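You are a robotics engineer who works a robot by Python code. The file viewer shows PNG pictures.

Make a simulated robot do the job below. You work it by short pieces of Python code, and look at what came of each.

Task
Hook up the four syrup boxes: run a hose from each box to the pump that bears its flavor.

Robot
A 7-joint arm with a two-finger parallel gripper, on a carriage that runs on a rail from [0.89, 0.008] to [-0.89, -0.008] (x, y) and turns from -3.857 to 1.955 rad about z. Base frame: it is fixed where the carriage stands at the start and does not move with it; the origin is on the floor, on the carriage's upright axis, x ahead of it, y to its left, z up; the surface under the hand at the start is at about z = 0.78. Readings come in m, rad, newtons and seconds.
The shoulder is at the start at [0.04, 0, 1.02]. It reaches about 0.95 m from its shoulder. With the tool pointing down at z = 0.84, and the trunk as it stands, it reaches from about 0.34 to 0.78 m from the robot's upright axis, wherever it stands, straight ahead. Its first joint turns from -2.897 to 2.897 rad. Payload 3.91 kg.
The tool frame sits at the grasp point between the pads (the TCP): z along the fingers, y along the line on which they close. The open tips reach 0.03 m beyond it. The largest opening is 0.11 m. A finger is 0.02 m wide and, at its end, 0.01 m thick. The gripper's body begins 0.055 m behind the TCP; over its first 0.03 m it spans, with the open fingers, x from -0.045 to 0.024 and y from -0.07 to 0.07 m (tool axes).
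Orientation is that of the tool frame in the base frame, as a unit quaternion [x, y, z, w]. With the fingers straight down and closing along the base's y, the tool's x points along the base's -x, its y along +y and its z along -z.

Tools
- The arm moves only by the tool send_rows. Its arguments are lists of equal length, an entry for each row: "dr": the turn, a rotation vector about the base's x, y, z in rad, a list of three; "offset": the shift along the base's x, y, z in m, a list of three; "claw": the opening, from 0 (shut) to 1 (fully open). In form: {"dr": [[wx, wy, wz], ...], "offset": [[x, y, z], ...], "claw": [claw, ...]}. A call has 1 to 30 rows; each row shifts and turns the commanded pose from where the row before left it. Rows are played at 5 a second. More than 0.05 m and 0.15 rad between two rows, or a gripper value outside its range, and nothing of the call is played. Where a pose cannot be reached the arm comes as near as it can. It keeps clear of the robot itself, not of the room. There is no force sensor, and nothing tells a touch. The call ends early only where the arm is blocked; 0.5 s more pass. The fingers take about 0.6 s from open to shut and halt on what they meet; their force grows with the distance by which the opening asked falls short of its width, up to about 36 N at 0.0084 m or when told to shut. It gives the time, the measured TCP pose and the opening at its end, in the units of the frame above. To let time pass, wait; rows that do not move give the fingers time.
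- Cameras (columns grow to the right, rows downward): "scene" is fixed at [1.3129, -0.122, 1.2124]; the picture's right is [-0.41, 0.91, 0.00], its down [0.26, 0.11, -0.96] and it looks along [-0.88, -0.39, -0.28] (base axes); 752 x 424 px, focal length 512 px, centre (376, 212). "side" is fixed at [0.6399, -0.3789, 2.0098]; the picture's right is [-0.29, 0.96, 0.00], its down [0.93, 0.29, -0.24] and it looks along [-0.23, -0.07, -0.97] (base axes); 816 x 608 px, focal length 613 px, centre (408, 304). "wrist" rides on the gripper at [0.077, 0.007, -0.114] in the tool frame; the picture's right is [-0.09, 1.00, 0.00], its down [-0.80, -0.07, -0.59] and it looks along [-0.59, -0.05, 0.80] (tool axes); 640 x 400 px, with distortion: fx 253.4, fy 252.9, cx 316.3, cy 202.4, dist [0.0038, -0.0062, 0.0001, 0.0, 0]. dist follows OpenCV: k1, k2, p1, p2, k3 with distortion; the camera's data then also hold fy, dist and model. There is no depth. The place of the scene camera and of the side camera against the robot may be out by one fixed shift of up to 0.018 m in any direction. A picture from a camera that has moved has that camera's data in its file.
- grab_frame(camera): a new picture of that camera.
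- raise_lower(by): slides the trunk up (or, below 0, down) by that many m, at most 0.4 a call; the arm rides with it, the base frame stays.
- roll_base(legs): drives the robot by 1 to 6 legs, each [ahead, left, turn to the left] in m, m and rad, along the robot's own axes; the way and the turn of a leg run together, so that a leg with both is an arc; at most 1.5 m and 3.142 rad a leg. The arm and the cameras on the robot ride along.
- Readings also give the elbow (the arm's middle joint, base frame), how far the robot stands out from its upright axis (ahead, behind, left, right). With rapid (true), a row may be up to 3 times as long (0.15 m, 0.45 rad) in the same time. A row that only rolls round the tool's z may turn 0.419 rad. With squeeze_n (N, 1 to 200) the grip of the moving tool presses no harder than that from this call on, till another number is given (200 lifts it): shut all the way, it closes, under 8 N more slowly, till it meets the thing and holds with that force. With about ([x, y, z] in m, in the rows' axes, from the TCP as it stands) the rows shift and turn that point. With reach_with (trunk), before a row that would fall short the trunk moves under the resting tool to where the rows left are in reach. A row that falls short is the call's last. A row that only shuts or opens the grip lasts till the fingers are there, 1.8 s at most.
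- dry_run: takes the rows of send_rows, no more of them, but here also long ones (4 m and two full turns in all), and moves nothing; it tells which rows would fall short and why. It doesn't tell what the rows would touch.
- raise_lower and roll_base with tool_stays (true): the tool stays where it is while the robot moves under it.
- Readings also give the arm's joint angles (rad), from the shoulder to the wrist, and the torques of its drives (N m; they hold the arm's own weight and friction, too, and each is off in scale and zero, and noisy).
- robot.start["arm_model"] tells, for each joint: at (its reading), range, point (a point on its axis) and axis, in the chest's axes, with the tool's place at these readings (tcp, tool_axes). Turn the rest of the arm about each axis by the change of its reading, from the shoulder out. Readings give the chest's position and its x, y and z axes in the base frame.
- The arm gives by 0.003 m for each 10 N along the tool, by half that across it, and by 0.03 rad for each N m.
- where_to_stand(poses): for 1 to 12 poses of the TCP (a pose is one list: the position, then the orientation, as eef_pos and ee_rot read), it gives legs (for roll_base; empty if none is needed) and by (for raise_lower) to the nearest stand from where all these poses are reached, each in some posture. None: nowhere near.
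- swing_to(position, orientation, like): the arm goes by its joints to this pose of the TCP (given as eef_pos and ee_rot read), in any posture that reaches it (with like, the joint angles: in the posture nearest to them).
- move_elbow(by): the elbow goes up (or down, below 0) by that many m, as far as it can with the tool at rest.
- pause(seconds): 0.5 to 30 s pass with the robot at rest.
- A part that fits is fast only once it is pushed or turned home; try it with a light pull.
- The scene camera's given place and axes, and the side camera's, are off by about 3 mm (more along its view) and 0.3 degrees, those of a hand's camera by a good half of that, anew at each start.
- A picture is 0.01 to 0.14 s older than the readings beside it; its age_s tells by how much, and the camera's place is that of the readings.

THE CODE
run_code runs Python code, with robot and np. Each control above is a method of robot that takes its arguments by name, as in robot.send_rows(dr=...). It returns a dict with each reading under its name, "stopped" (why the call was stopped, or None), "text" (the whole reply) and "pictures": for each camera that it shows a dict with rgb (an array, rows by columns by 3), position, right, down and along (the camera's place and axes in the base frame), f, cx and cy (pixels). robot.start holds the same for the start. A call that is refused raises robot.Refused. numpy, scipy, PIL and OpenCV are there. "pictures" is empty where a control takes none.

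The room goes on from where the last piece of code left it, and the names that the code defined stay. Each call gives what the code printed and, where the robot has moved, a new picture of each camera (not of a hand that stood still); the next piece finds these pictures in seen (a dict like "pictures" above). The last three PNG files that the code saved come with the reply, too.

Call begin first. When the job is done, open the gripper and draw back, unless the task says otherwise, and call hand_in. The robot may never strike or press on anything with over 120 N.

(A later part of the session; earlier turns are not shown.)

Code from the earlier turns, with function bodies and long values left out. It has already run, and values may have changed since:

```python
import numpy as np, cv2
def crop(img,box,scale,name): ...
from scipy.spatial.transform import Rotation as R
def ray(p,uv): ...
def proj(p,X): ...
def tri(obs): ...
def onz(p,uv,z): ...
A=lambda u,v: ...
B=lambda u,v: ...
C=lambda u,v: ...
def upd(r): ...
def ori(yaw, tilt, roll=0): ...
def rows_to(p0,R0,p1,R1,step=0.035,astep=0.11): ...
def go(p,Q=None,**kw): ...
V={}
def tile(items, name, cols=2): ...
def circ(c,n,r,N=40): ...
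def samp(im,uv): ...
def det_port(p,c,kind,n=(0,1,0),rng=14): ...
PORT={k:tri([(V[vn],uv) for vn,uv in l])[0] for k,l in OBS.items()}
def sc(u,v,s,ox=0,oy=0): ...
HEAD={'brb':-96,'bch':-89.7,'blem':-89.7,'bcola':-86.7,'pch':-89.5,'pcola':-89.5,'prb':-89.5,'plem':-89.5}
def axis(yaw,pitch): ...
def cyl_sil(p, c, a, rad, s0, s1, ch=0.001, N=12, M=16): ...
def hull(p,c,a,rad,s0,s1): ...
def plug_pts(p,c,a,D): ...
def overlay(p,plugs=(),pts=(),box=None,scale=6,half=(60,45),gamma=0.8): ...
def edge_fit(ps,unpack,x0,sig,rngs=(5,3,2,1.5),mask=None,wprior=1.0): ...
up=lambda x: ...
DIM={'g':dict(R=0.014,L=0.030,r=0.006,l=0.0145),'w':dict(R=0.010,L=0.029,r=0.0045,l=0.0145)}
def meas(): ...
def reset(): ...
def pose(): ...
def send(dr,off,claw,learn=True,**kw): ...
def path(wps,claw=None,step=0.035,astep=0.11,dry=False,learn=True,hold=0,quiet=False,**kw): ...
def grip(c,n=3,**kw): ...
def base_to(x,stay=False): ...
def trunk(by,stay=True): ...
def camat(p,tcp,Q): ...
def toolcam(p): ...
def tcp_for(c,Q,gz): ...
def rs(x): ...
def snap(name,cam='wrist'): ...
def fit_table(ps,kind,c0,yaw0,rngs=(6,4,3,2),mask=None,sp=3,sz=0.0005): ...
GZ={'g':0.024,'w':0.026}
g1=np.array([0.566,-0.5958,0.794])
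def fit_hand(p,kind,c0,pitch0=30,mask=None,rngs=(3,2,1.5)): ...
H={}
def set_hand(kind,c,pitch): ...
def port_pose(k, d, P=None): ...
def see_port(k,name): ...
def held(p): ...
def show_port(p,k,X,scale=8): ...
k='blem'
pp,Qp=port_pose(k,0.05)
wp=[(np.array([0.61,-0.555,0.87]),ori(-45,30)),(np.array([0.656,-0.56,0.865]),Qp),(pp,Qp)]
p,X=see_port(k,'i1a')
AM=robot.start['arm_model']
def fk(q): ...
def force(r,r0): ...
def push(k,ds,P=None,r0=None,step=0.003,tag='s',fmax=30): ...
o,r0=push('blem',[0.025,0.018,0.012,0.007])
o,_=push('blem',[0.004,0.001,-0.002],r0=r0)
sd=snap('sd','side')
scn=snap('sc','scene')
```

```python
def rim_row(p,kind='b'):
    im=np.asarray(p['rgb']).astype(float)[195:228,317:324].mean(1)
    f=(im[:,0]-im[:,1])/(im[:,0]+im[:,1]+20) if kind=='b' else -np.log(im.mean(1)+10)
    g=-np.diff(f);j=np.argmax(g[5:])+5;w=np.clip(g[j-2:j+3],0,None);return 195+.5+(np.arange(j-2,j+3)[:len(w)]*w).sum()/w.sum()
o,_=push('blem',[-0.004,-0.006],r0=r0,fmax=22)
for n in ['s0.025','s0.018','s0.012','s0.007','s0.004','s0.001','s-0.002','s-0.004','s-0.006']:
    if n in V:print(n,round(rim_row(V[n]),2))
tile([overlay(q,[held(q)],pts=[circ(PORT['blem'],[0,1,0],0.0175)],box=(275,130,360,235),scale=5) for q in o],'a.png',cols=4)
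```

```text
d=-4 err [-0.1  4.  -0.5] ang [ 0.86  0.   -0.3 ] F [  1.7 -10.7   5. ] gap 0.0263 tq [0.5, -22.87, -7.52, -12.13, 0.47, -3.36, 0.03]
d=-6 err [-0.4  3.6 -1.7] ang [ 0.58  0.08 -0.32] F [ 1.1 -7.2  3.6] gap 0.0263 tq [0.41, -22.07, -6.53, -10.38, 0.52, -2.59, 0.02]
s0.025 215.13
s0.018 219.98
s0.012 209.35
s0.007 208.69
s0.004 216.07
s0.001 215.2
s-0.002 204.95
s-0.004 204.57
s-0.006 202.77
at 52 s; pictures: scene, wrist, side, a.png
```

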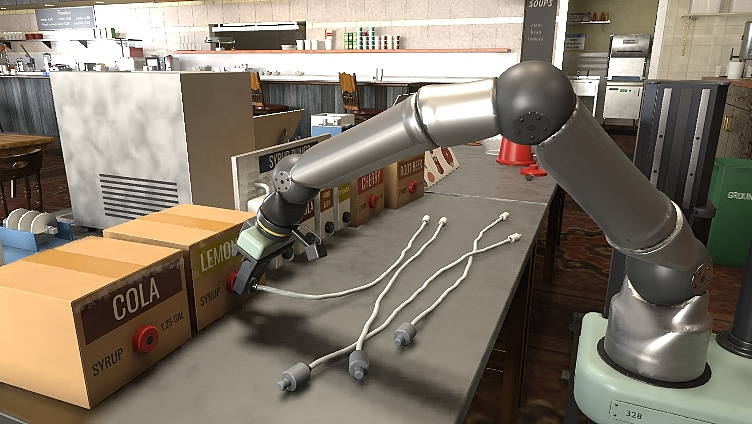

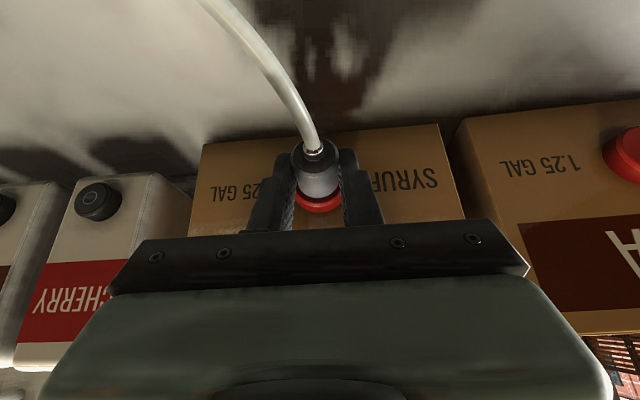

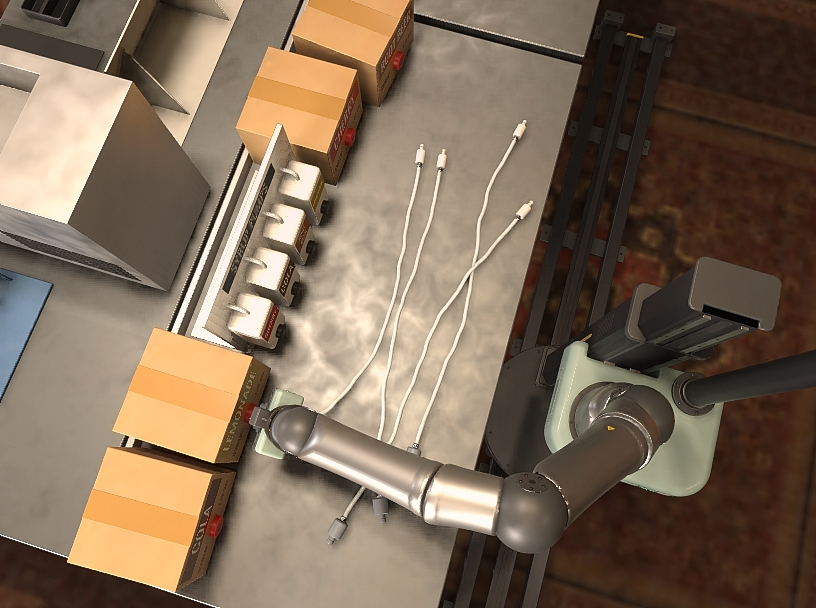

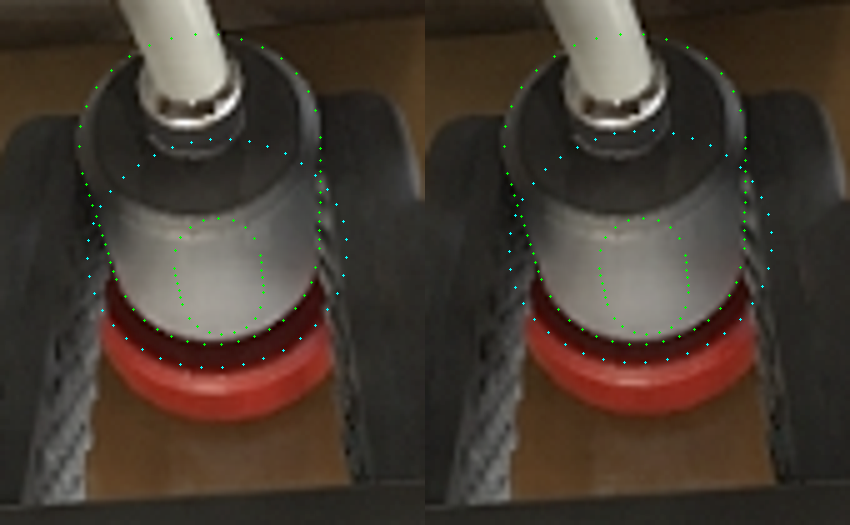

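```python
def rim_row(p,kind='b'):
    im=np.asarray(p['rgb']).astype(float)[195:227,317:324].mean(1)
    if kind=='b':
        f=im[:,0]-1.6*im[:,1];j0=np.argmax(f);th=(f[j0]+f[-3:].mean())/2
        j=j0+np.argmax(f[j0:]<th);return 195+j-1+(f[j-1]-th)/(f[j-1]-f[j])
for n in ['s0.025','s0.018','s0.012','s0.007','s0.004','s0.001','s-0.002','s-0.004','s-0.006']:print(n,round(rim_row(V[n]),2))
o,_=push('blem',[-0.008,-0.002,0.001],r0=r0,fmax=25,tag='t')
print([round(rim_row(q),2) for q in o])
tile([overlay(q,[held(q)],box=(275,130,360,235),scale=5) for q in o],'a.png',cols=4)
```

```text
s0.025 222.02
s0.018 219.27
s0.012 217.55
s0.007 217.22
s0.004 215.81
s0.001 214.95
s-0.002 214.13
s-0.004 213.69
s-0.006 212.24
d=-8 err [0. 5. 0.] ang [ 0.6   0.1  -0.24] F [  2.7 -13.2   2.8] gap 0.0263 tq [0.54, -21.83, -6.71, -12.36, 0.57, -3.33, 0.03]
d=-2 err [-0.  -0.8 -0.3] ang [ 0.17 -0.02 -0.38] F [0.7 6.3 6.2] gap 0.0263 tq [-2.25, -22.77, -5.21, -7.5, 0.23, -0.34, 0.1]
d=1 err [-1.1 -3.1  0.3] ang [-0.24  0.08 -0.32] F [-0.1 10.3  7.3] gap 0.0263 tq [-2.32, -23.18, -5.05, -6.81, -0.03, 0.66, 0.07]
[np.float64(211.78), np.float64(211.89), np.float64(212.35)]
at 54 s; pictures: scene, wrist, side, a.png
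```

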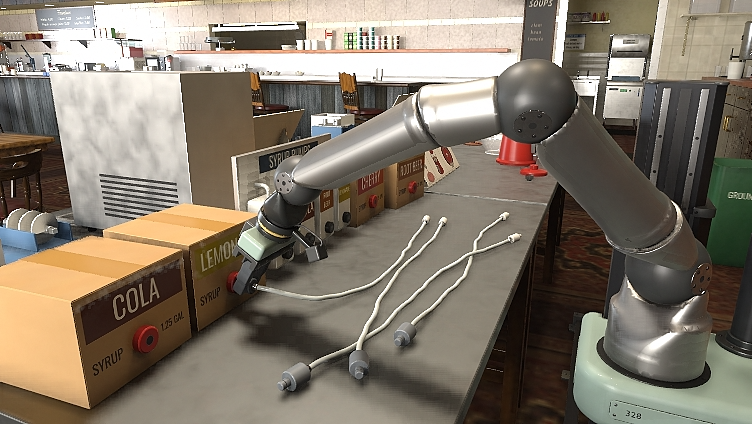

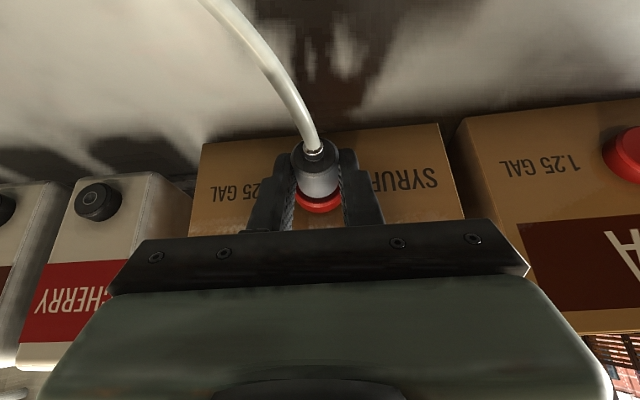

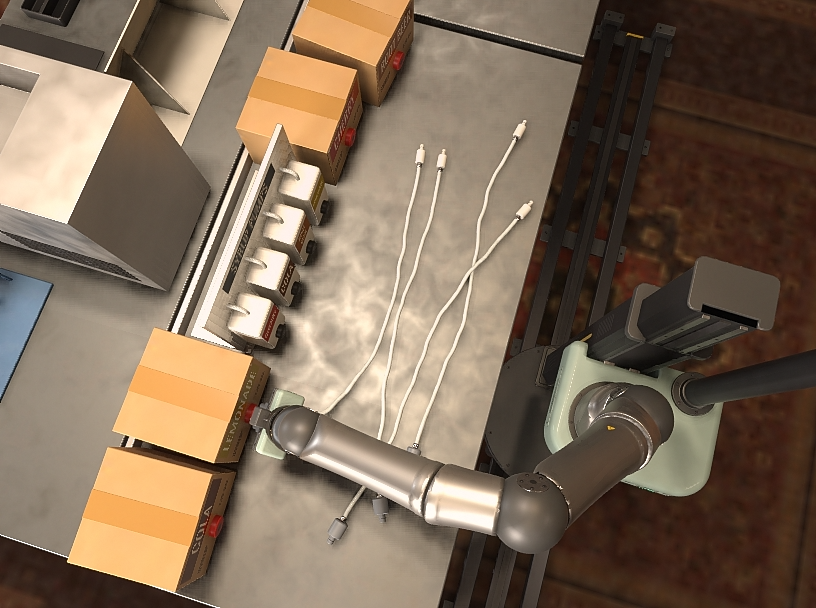

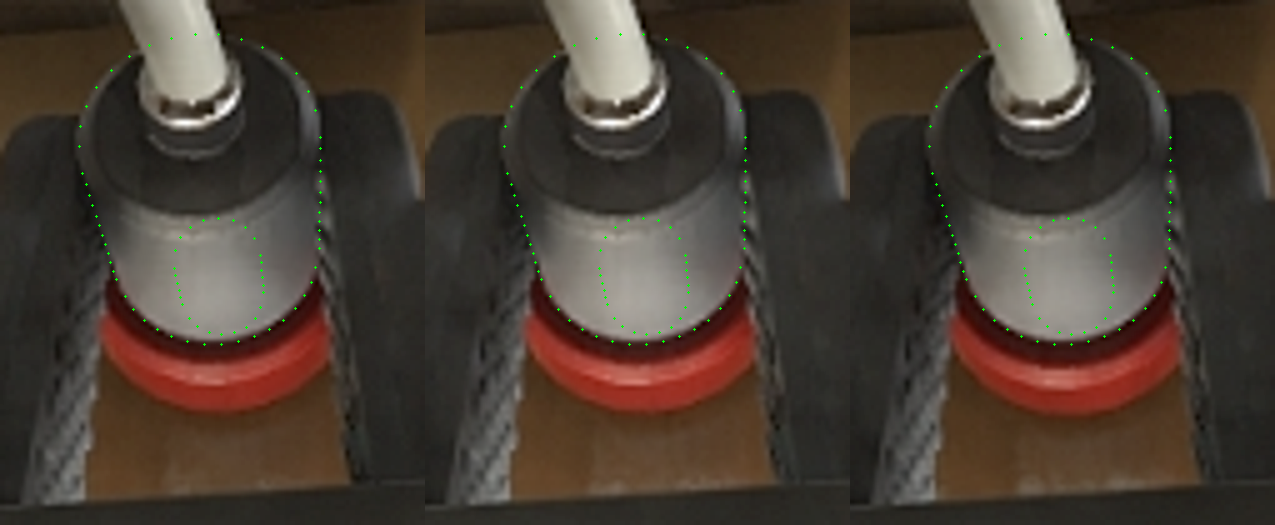

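```python
o,_=push('blem',[-0.007,-0.0035],r0=r0,fmax=25,tag='t')
print([round(rim_row(q),2) for q in o])
def release(c=0.42,back=0.05,up=0.06):
    grip(c,n=4);p,Q=pose();f=Q.apply([0,0,1.]);f[2]=0;f/=np.linalg.norm(f)
    path([(p-f*0.015+[0,0,0.035],Q),(p-f*back+[0,0,up],Q)],step=0.012)
release()
p=snap('rel1');sd=snap('sd','side');scn=snap('sc','scene')
tile([(sd['rgb'],(225,380,305,450),8),(scn['rgb'],(205,245,285,315),8),(p['rgb'],(278,90,358,160),8)],'b.png',cols=3)
```

```text
d=-7 err [-0.2  3.1 -0.2] ang [ 0.66  0.16 -0.34] F [ 2.7 -9.   3.6] gap 0.0263 tq [-0.35, -22.09, -6.22, -11.45, 0.54, -2.7, 0.09]
d=-4 err [-0.1 -0.3 -0.4] ang [ 0.34  0.   -0.3 ] F [2.1 2.3 6. ] gap 0.0263 tq [-2.53, -22.86, -5.32, -8.9, 0.48, -1.1, 0.13]
[np.float64(211.92), np.float64(211.83)]
gap 0.0461 at [0.6566, -0.6391, 0.8527]
at [ 0.656  -0.5887  0.913 ] err mm [-0.1 -0.7  1.7] ang [ 0.09  0.06 -0.4 ] gap 0.0461 q [0.497, 0.627, -0.99, 1.641, 0.597, 0.656, -0.075]
at 59 s; pictures: scene, wrist, side, b.png
```

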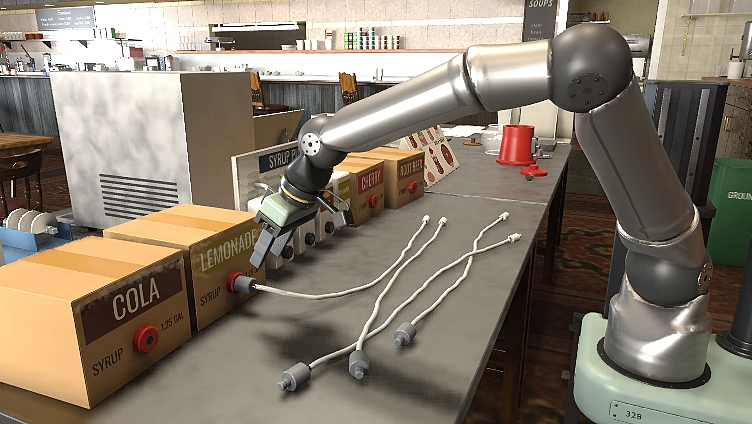

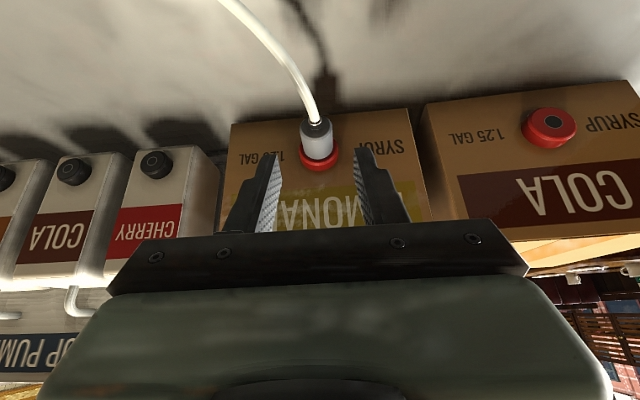

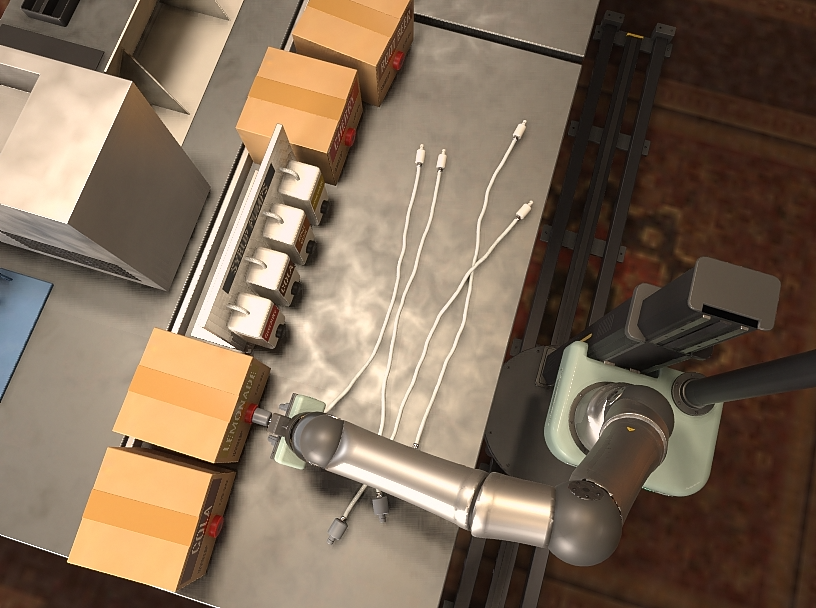

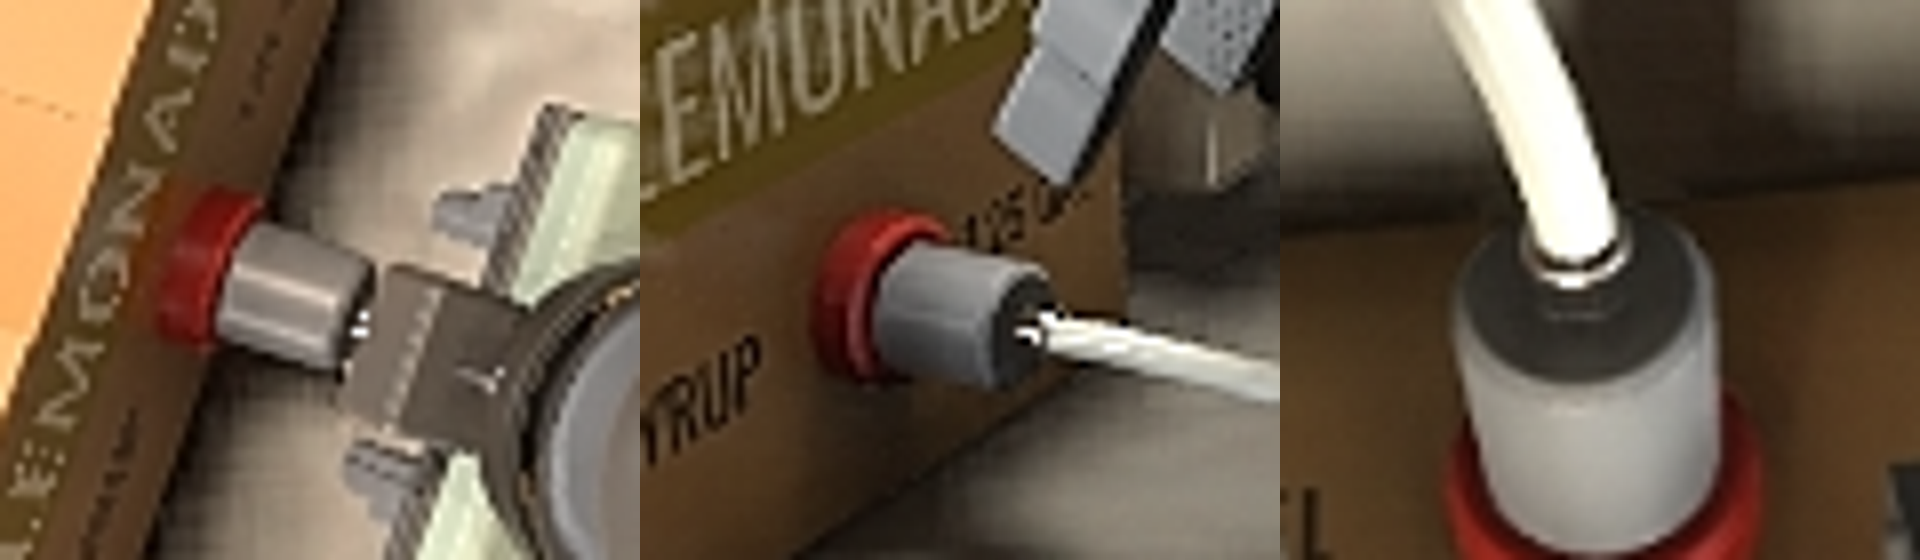

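```python
def fixed(cam):return snap('_'+cam,cam)
sd=fixed('side')
a=onz(sd,(379.5,495),0.794);b=onz(sd,(383,521),0.794);print(a,b,np.degrees(np.arctan2(*(b-a)[1::-1])))
go([0.62,-0.50,0.97],ori(-45,30))
base_to(0.28,stay=True)
g2=np.array([0.744,-0.386,0.794]);Qg=ori(24,30)
wp=[(tcp_for(g2,Qg,GZ['g'])+[0,0,0.10],Qg),(tcp_for(g2,Qg,GZ['g'])+[0,0,0.045],Qg)]
print(path(wp,dry=True));path(wp[:1],claw=0.42);pa=snap('g2a');path(wp[1:],step=0.02);pb=snap('g2b')
x,pl=fit_table([pa,pb],'g',g2,24,rngs=(10,7,5,3,2),sz=0.001)
tile([overlay(pa,[pl]),overlay(pb,[pl])],'a.png')
```

```text
[ 0.7268 -0.3945  0.794 ] [ 0.7691 -0.3741  0.794 ] 25.72968293624174
at [ 0.6208 -0.4987  0.9709] err mm [0.8 1.3 0.9] ang [-0.19  0.08 -0.11] gap 0.0461 q [0.745, 0.202, -0.702, 1.855, 0.627, 0.778, -1.002]
base [0.2831, 0.0015, 0.9008] tcp [0.6247, -0.4995, 0.9707] [0.529, 0.34, -0.689, 1.696, 0.583, 0.747, -0.698]
every row is in reach
at [ 0.7315 -0.3901  0.9152] err mm [-1.5  0.8  0.4] ang [-0.15 -0.12 -0.15] gap 0.0461 q [0.728, 0.463, -0.288, 1.606, 0.731, 1.114, -1.747]
at [ 0.7331 -0.3889  0.8599] err mm [0.1 2.  0.1] ang [-0.07 -0.11 -0.01] gap 0.0461 q [0.749, 0.524, -0.257, 1.67, 0.784, 1.012, -1.834]
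fit [ 0.7483 -0.3867  0.7894 27.3535 -2.9581] 0.8
at 68 s; pictures: scene, wrist, side, a.png
```

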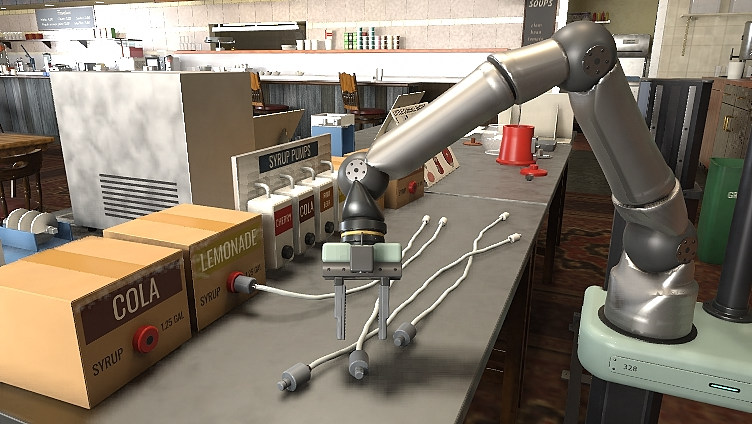

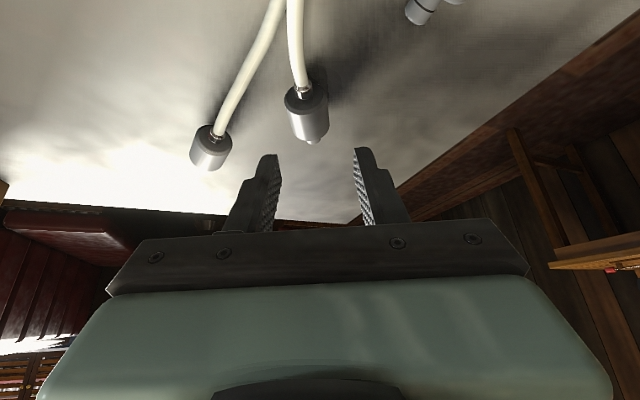

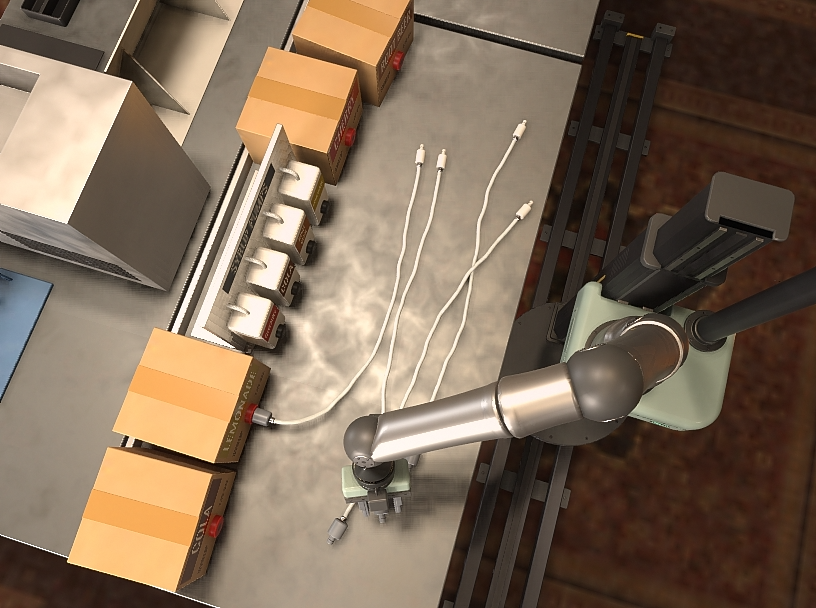

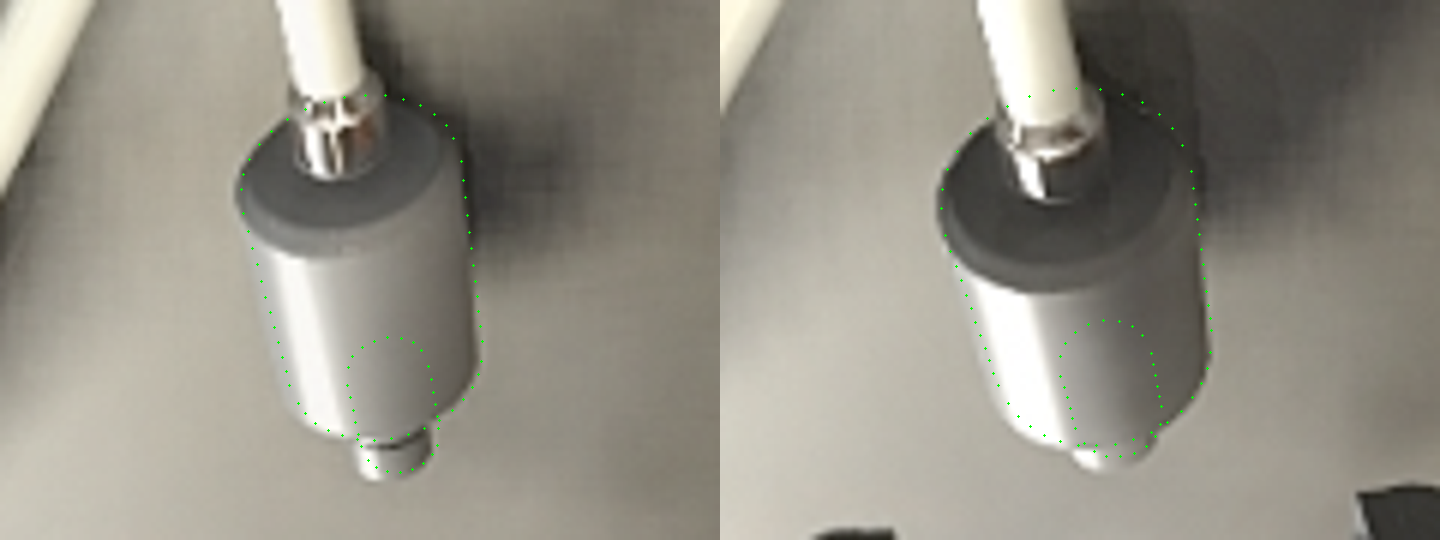

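```python
it=[]
for q in(pa,pb):
    x,pl=fit_table([q],'g',[0.744,-0.389],26,rngs=(6,4,3,2,1.5),sz=0.00003,sp=3);it.append(overlay(q,[pl]))
for n in('g1a','g1b'):
    x_,pl_=fit_table([V[n]],'g',g1,-5,rngs=(4,3,2,1.5),sz=0.00003,sp=3);it.append(overlay(V[n],[pl_]))
tile(it,'a.png')
```

```text
fit [  0.7445  -0.3881   0.794   27.4387 -10.2368] 0.77
fit [ 0.7441 -0.3881  0.794  23.6124 -4.5043] 0.56
fit [ 0.5644 -0.5953  0.794  -6.5395 -2.995 ] 0.34
fit [ 0.5654 -0.596   0.794  -6.216  -4.6926] 0.32
at 68 s; pictures: a.png
```

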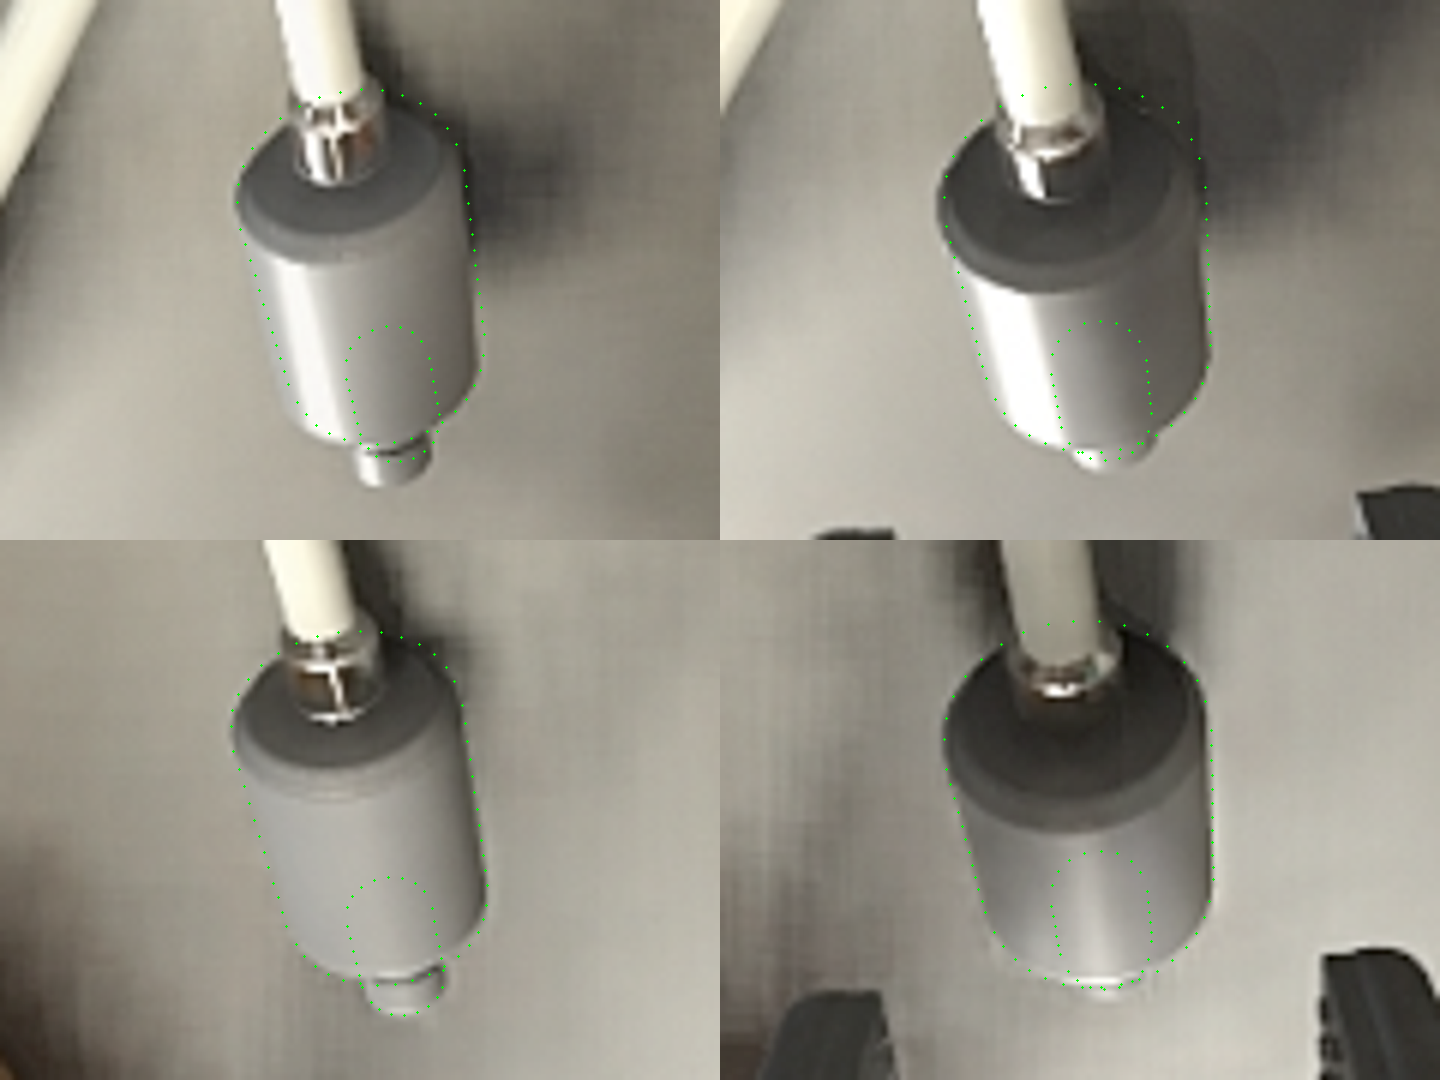

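```python
DIM['g']=dict(R=0.0138,L=0.028,r=0.0058,l=0.0165)
it=[]
for q in(pa,pb):
    x,pl=fit_table([q],'g',[0.7445,-0.388],26,rngs=(4,3,2,1.5),sz=0.00003,sp=0.2);it.append(overlay(q,[pl],scale=5))
ref=fit_hand(V['g1d'],'g',[-0.0005,-0.0002,0.025]);it.append(overlay(toolcam(V['g1d']),[ref],scale=5))
g2=np.array([x[0],x[1],0.794]);Qg=ori(x[3],30)
go(tcp_for(g2,Qg,GZ['g']),Qg,step=0.012)
pc=snap('g2c');h=fit_hand(pc,'g',[-0.0005,0,0.025],rngs=(5,3,2,1.5));it.append(overlay(toolcam(pc),[h],scale=5))
tile(it,'a.png')
```

```text
fit [ 0.7446 -0.3883  0.7938 26.2562 -0.015 ] 0.57
fit [ 0.7441 -0.3882  0.7938 24.8578 -0.0119] 0.51
hand [ 0.0005 -0.0002  0.0239 28.0915 -0.6127] 0.38
at [ 0.7337 -0.3936  0.8139] err mm [ 0.4 -0.3 -0.9] ang [0.45 0.17 0.15] gap 0.0461 q [0.757, 0.606, -0.257, 1.677, 0.84, 0.974, -1.925]
hand [-0.0017  0.0006  0.0247 27.7809  0.853 ] 0.3
at 69 s; pictures: scene, wrist, side, a.png
```

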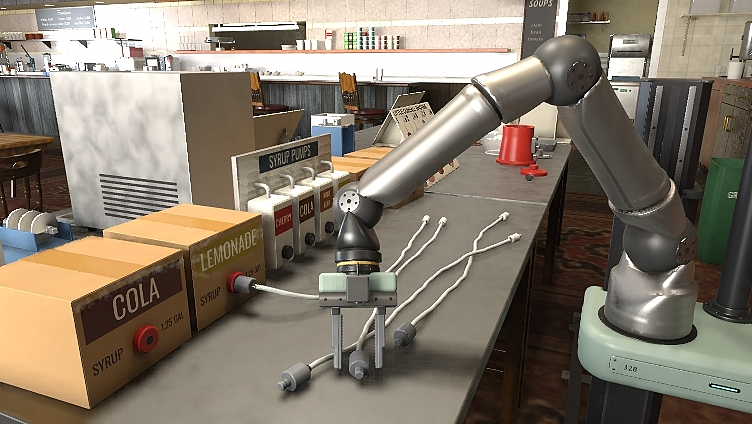

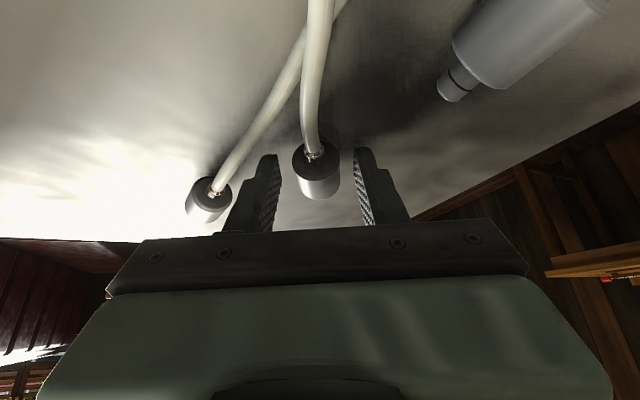

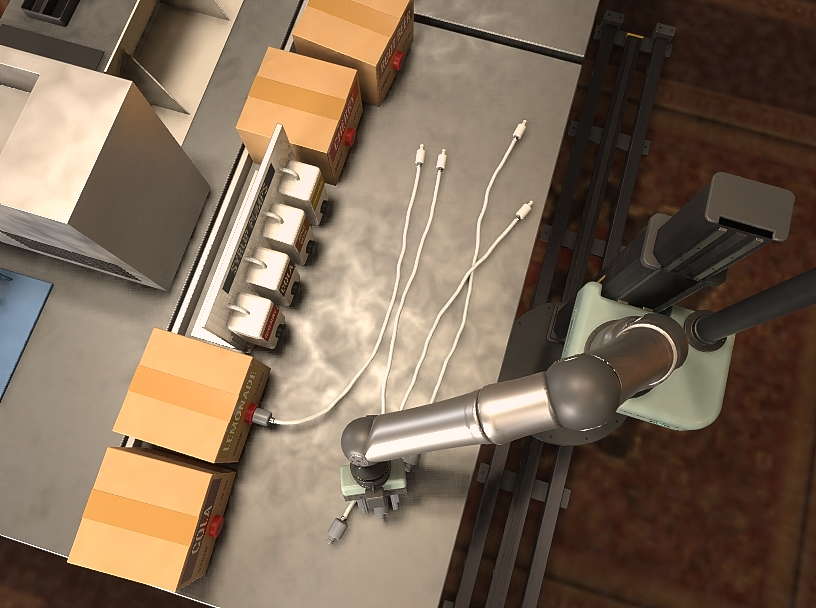

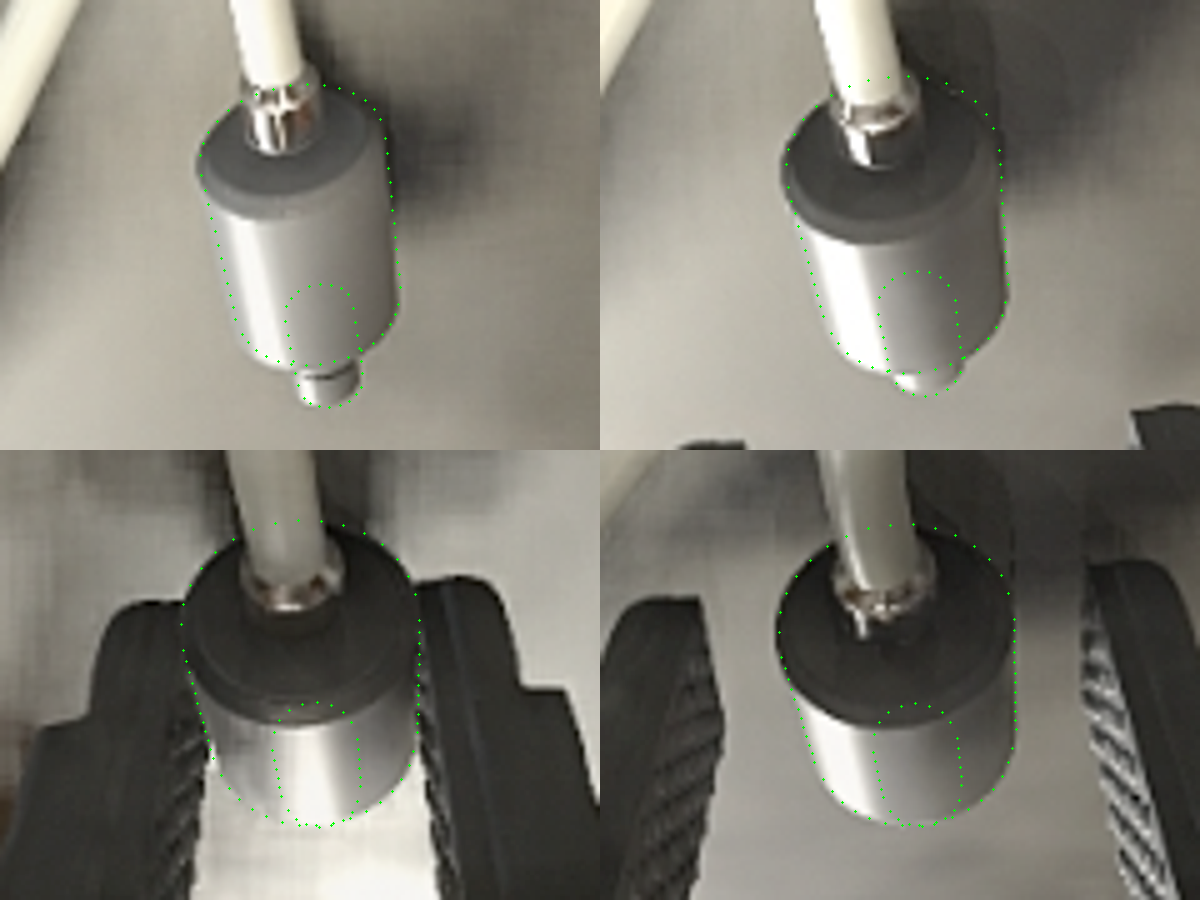

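```python
grip(0.0,n=5)
pd=snap('g2d');h=fit_hand(pd,'g',[-0.0005,0,0.025])
Gp,GQ=pose()
path([(Gp+[0,0,0.04],GQ),(np.array([0.68,-0.42,0.97]),ori(0,45))],step=0.02,astep=0.06)
trunk(0.2,stay=False)
wp=[(np.array([0.55,-0.45,1.35]),ori(-20,70)),(np.array([0.53,-0.46,1.53]),ori(-40,85))]
print(path(wp,dry=True))
```

```text
gap 0.0265 at [0.7337, -0.3937, 0.8139]
hand [-0.0017 -0.0003  0.0245 27.9159  0.2682] 0.43
at [ 0.6796 -0.4225  0.9715] err mm [-0.4 -2.5  1.5] ang [ 0.26  0.08 -0.02] gap 0.0265 q [0.846, 0.29, -0.312, 1.792, 1.021, 0.974, -1.698]
trunk [0.2839, 0.0026, 1.0991] tcp [0.6788, -0.4225, 1.1682] [0.834, 0.291, -0.326, 1.791, 1.025, 0.977, -1.702]
every row is in reach
at 76 s; pictures: scene, wrist, side
```

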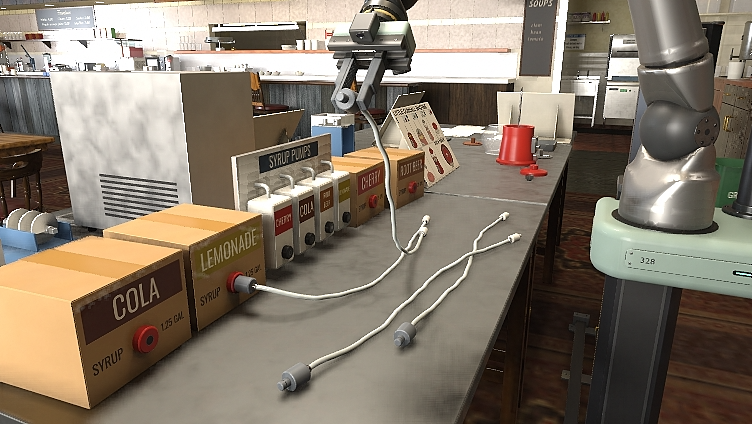

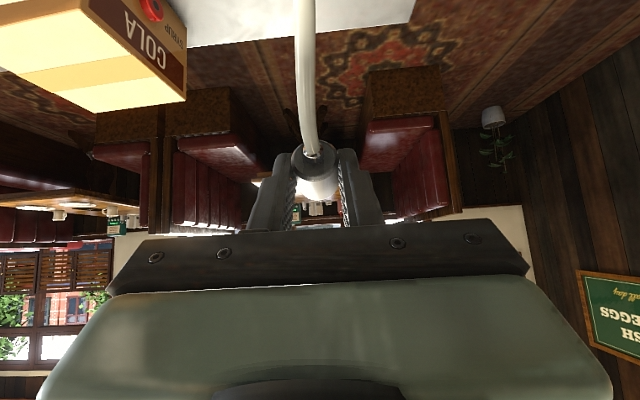

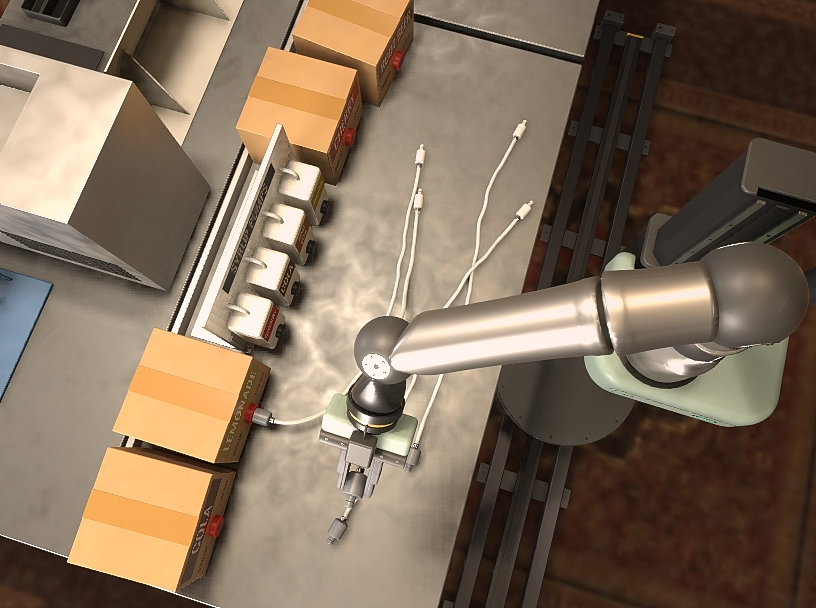

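```python
wp=[(np.array([0.56,-0.44,1.35]),ori(-20,70)),(np.array([0.53,-0.45,1.44]),ori(-30,80))]
path(wp,step=0.018,astep=0.06);a=fixed('scene')
path([(np.array([0.52,-0.46,1.54]),ori(-40,85))],step=0.008,astep=0.06,hold=5)
```

```text
at [ 0.5318 -0.4489  1.4422] err mm [1.8 1.1 2.2] ang [-0.3   0.07  0.08] gap 0.0265 q [0.969, -0.14, -0.443, 1.806, 1.375, 0.873, -1.574]
at [ 0.5208 -0.4592  1.5409] err mm [0.8 0.8 0.9] ang [-0.08  0.03  0.11] gap 0.0265 q [0.976, -0.168, -0.386, 1.613, 1.23, 0.695, -1.286]
at 84 s; pictures: scene, wrist, side
```

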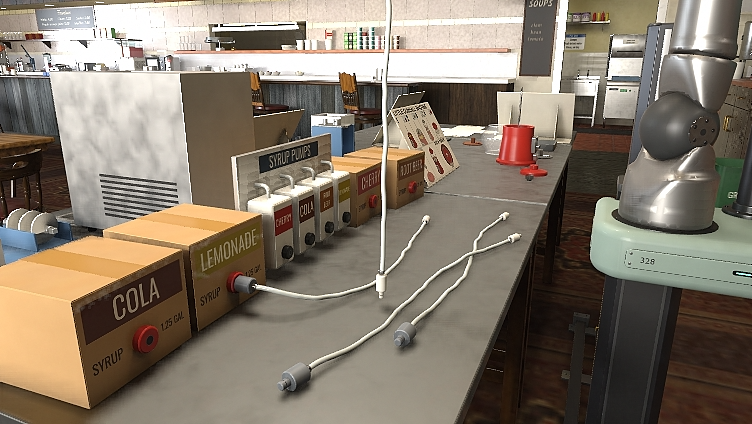

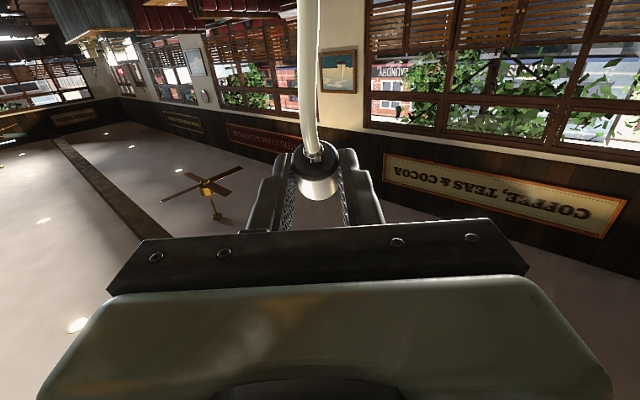

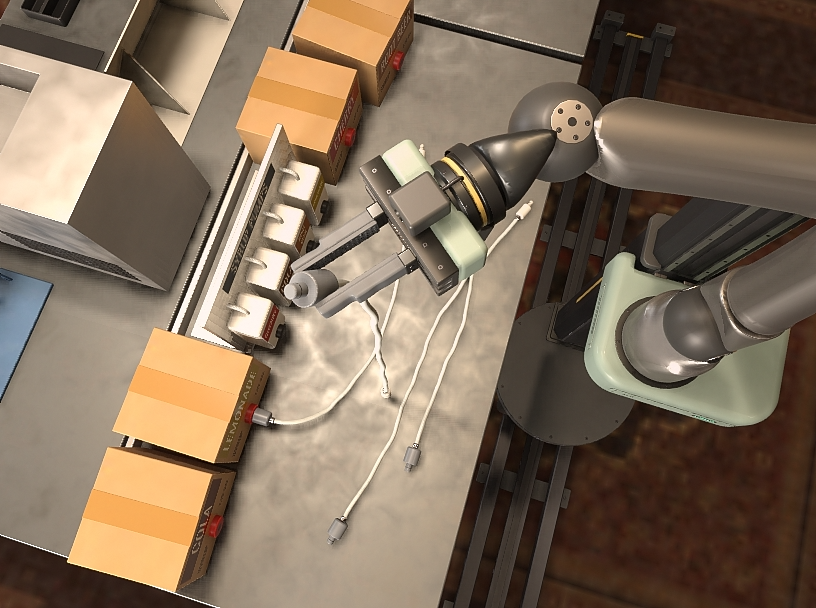

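```python
scn=fixed('scene');sd=fixed('side');print(tri([(scn,(381,298)),(sd,(387,397))]))
wp=[(np.array([0.52,-0.46,1.56]),ori(-40,85)),(np.array([0.47,-0.58,1.56]),ori(-110,80))]
print(path(wp,dry=True));path(wp,step=0.008,astep=0.05,hold=5)
upd(robot.pause(seconds=3))
```

```text
(array([ 0.5485, -0.4366,  0.7995]), [0.0006, 0.0006])
every row is in reach
at [ 0.4701 -0.5805  1.56  ] err mm [ 0.1 -0.5  0. ] ang [0.02 0.   0.11] gap 0.0265 q [1.504, 0.22, 0.583, 1.117, -1.318, 1.042, 1.145]
at 99 s; pictures: scene, wrist, side
```

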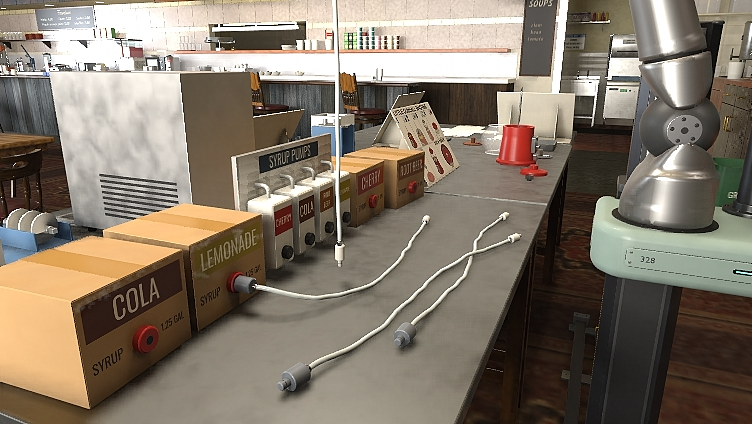

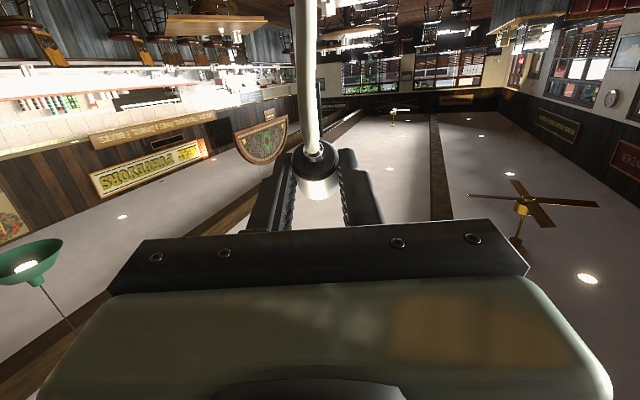

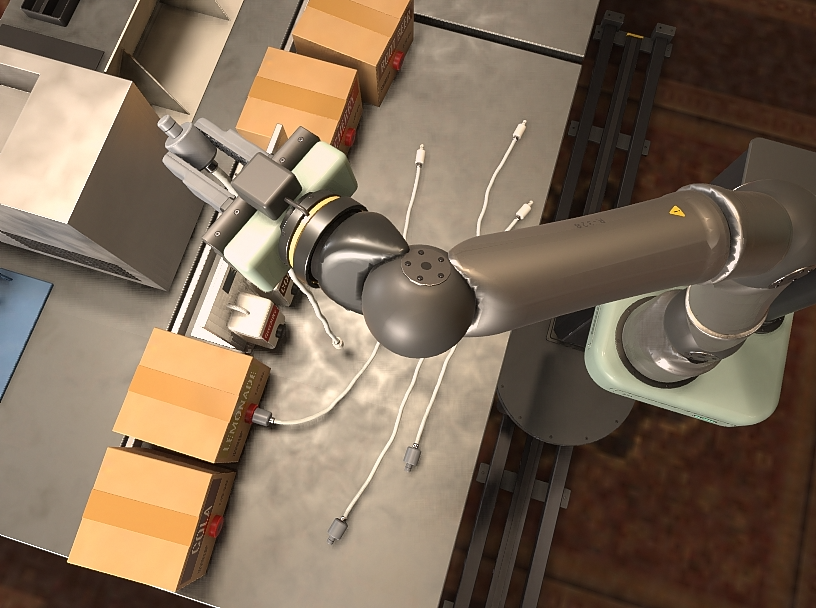

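```python
scn=fixed('scene');sd=fixed('side');print(tri([(scn,(340,267)),(sd,(339,347))]))
wp=[(np.array([0.47,-0.585,1.52]),ori(-115,80)),(np.array([0.38,-0.585,1.485]),ori(-125,75)),(np.array([0.22,-0.58,1.36]),ori(-140,62))]
print(path(wp,dry=True));path(wp,step=0.012,astep=0.05)
```

```text
(array([ 0.4841, -0.5537,  0.8146]), [0.0007, 0.0007])
every row is in reach
at [ 0.2204 -0.58    1.3587] err mm [ 0.4  0.  -1.3] ang [ 0.34 -0.18 -0.05] gap 0.0265 q [1.773, 0.192, 0.335, 1.522, -1.133, 1.016, 1.41]
at 105 s; pictures: scene, wrist, side
```

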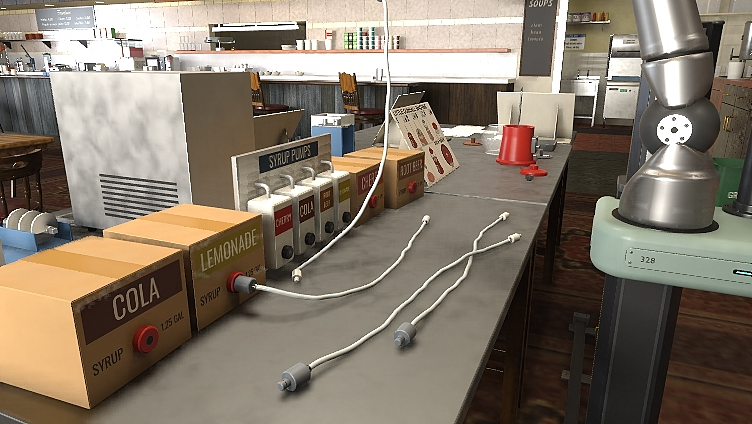

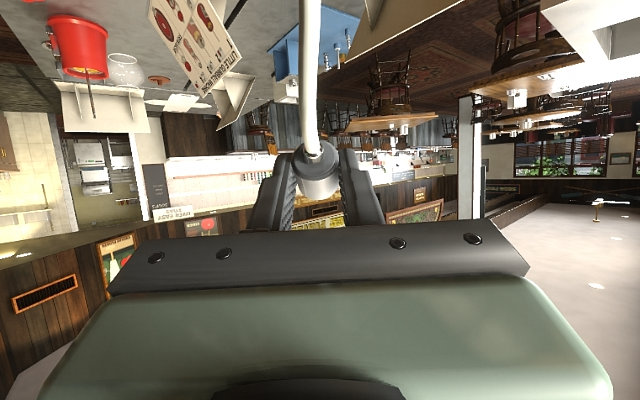

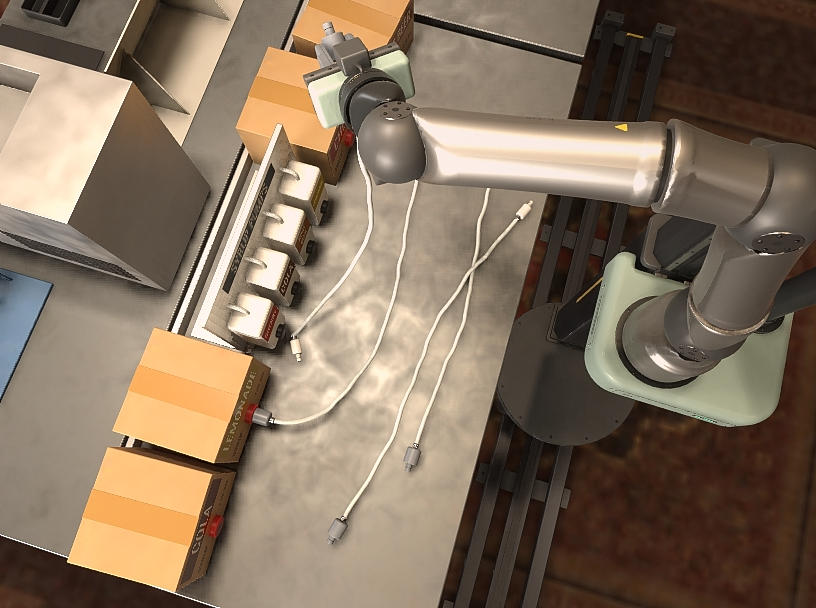

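```python
scn=fixed('scene');sd=fixed('side')
tile([(sd['rgb'],(255,295,345,375),10),(scn['rgb'],(260,225,350,305),10)],'b.png')
print(tri([(scn,(297,274)),(sd,(296,348))]))
scn2=fixed('scene');print(np.abs(scn2['rgb'].astype(int)-scn['rgb'])[250:290,280:320].mean())
```

```text
(array([ 0.5086, -0.6381,  0.7946]), [0.0006, 0.0006])
0.7872916666666666
at 106 s; pictures: b.png
```

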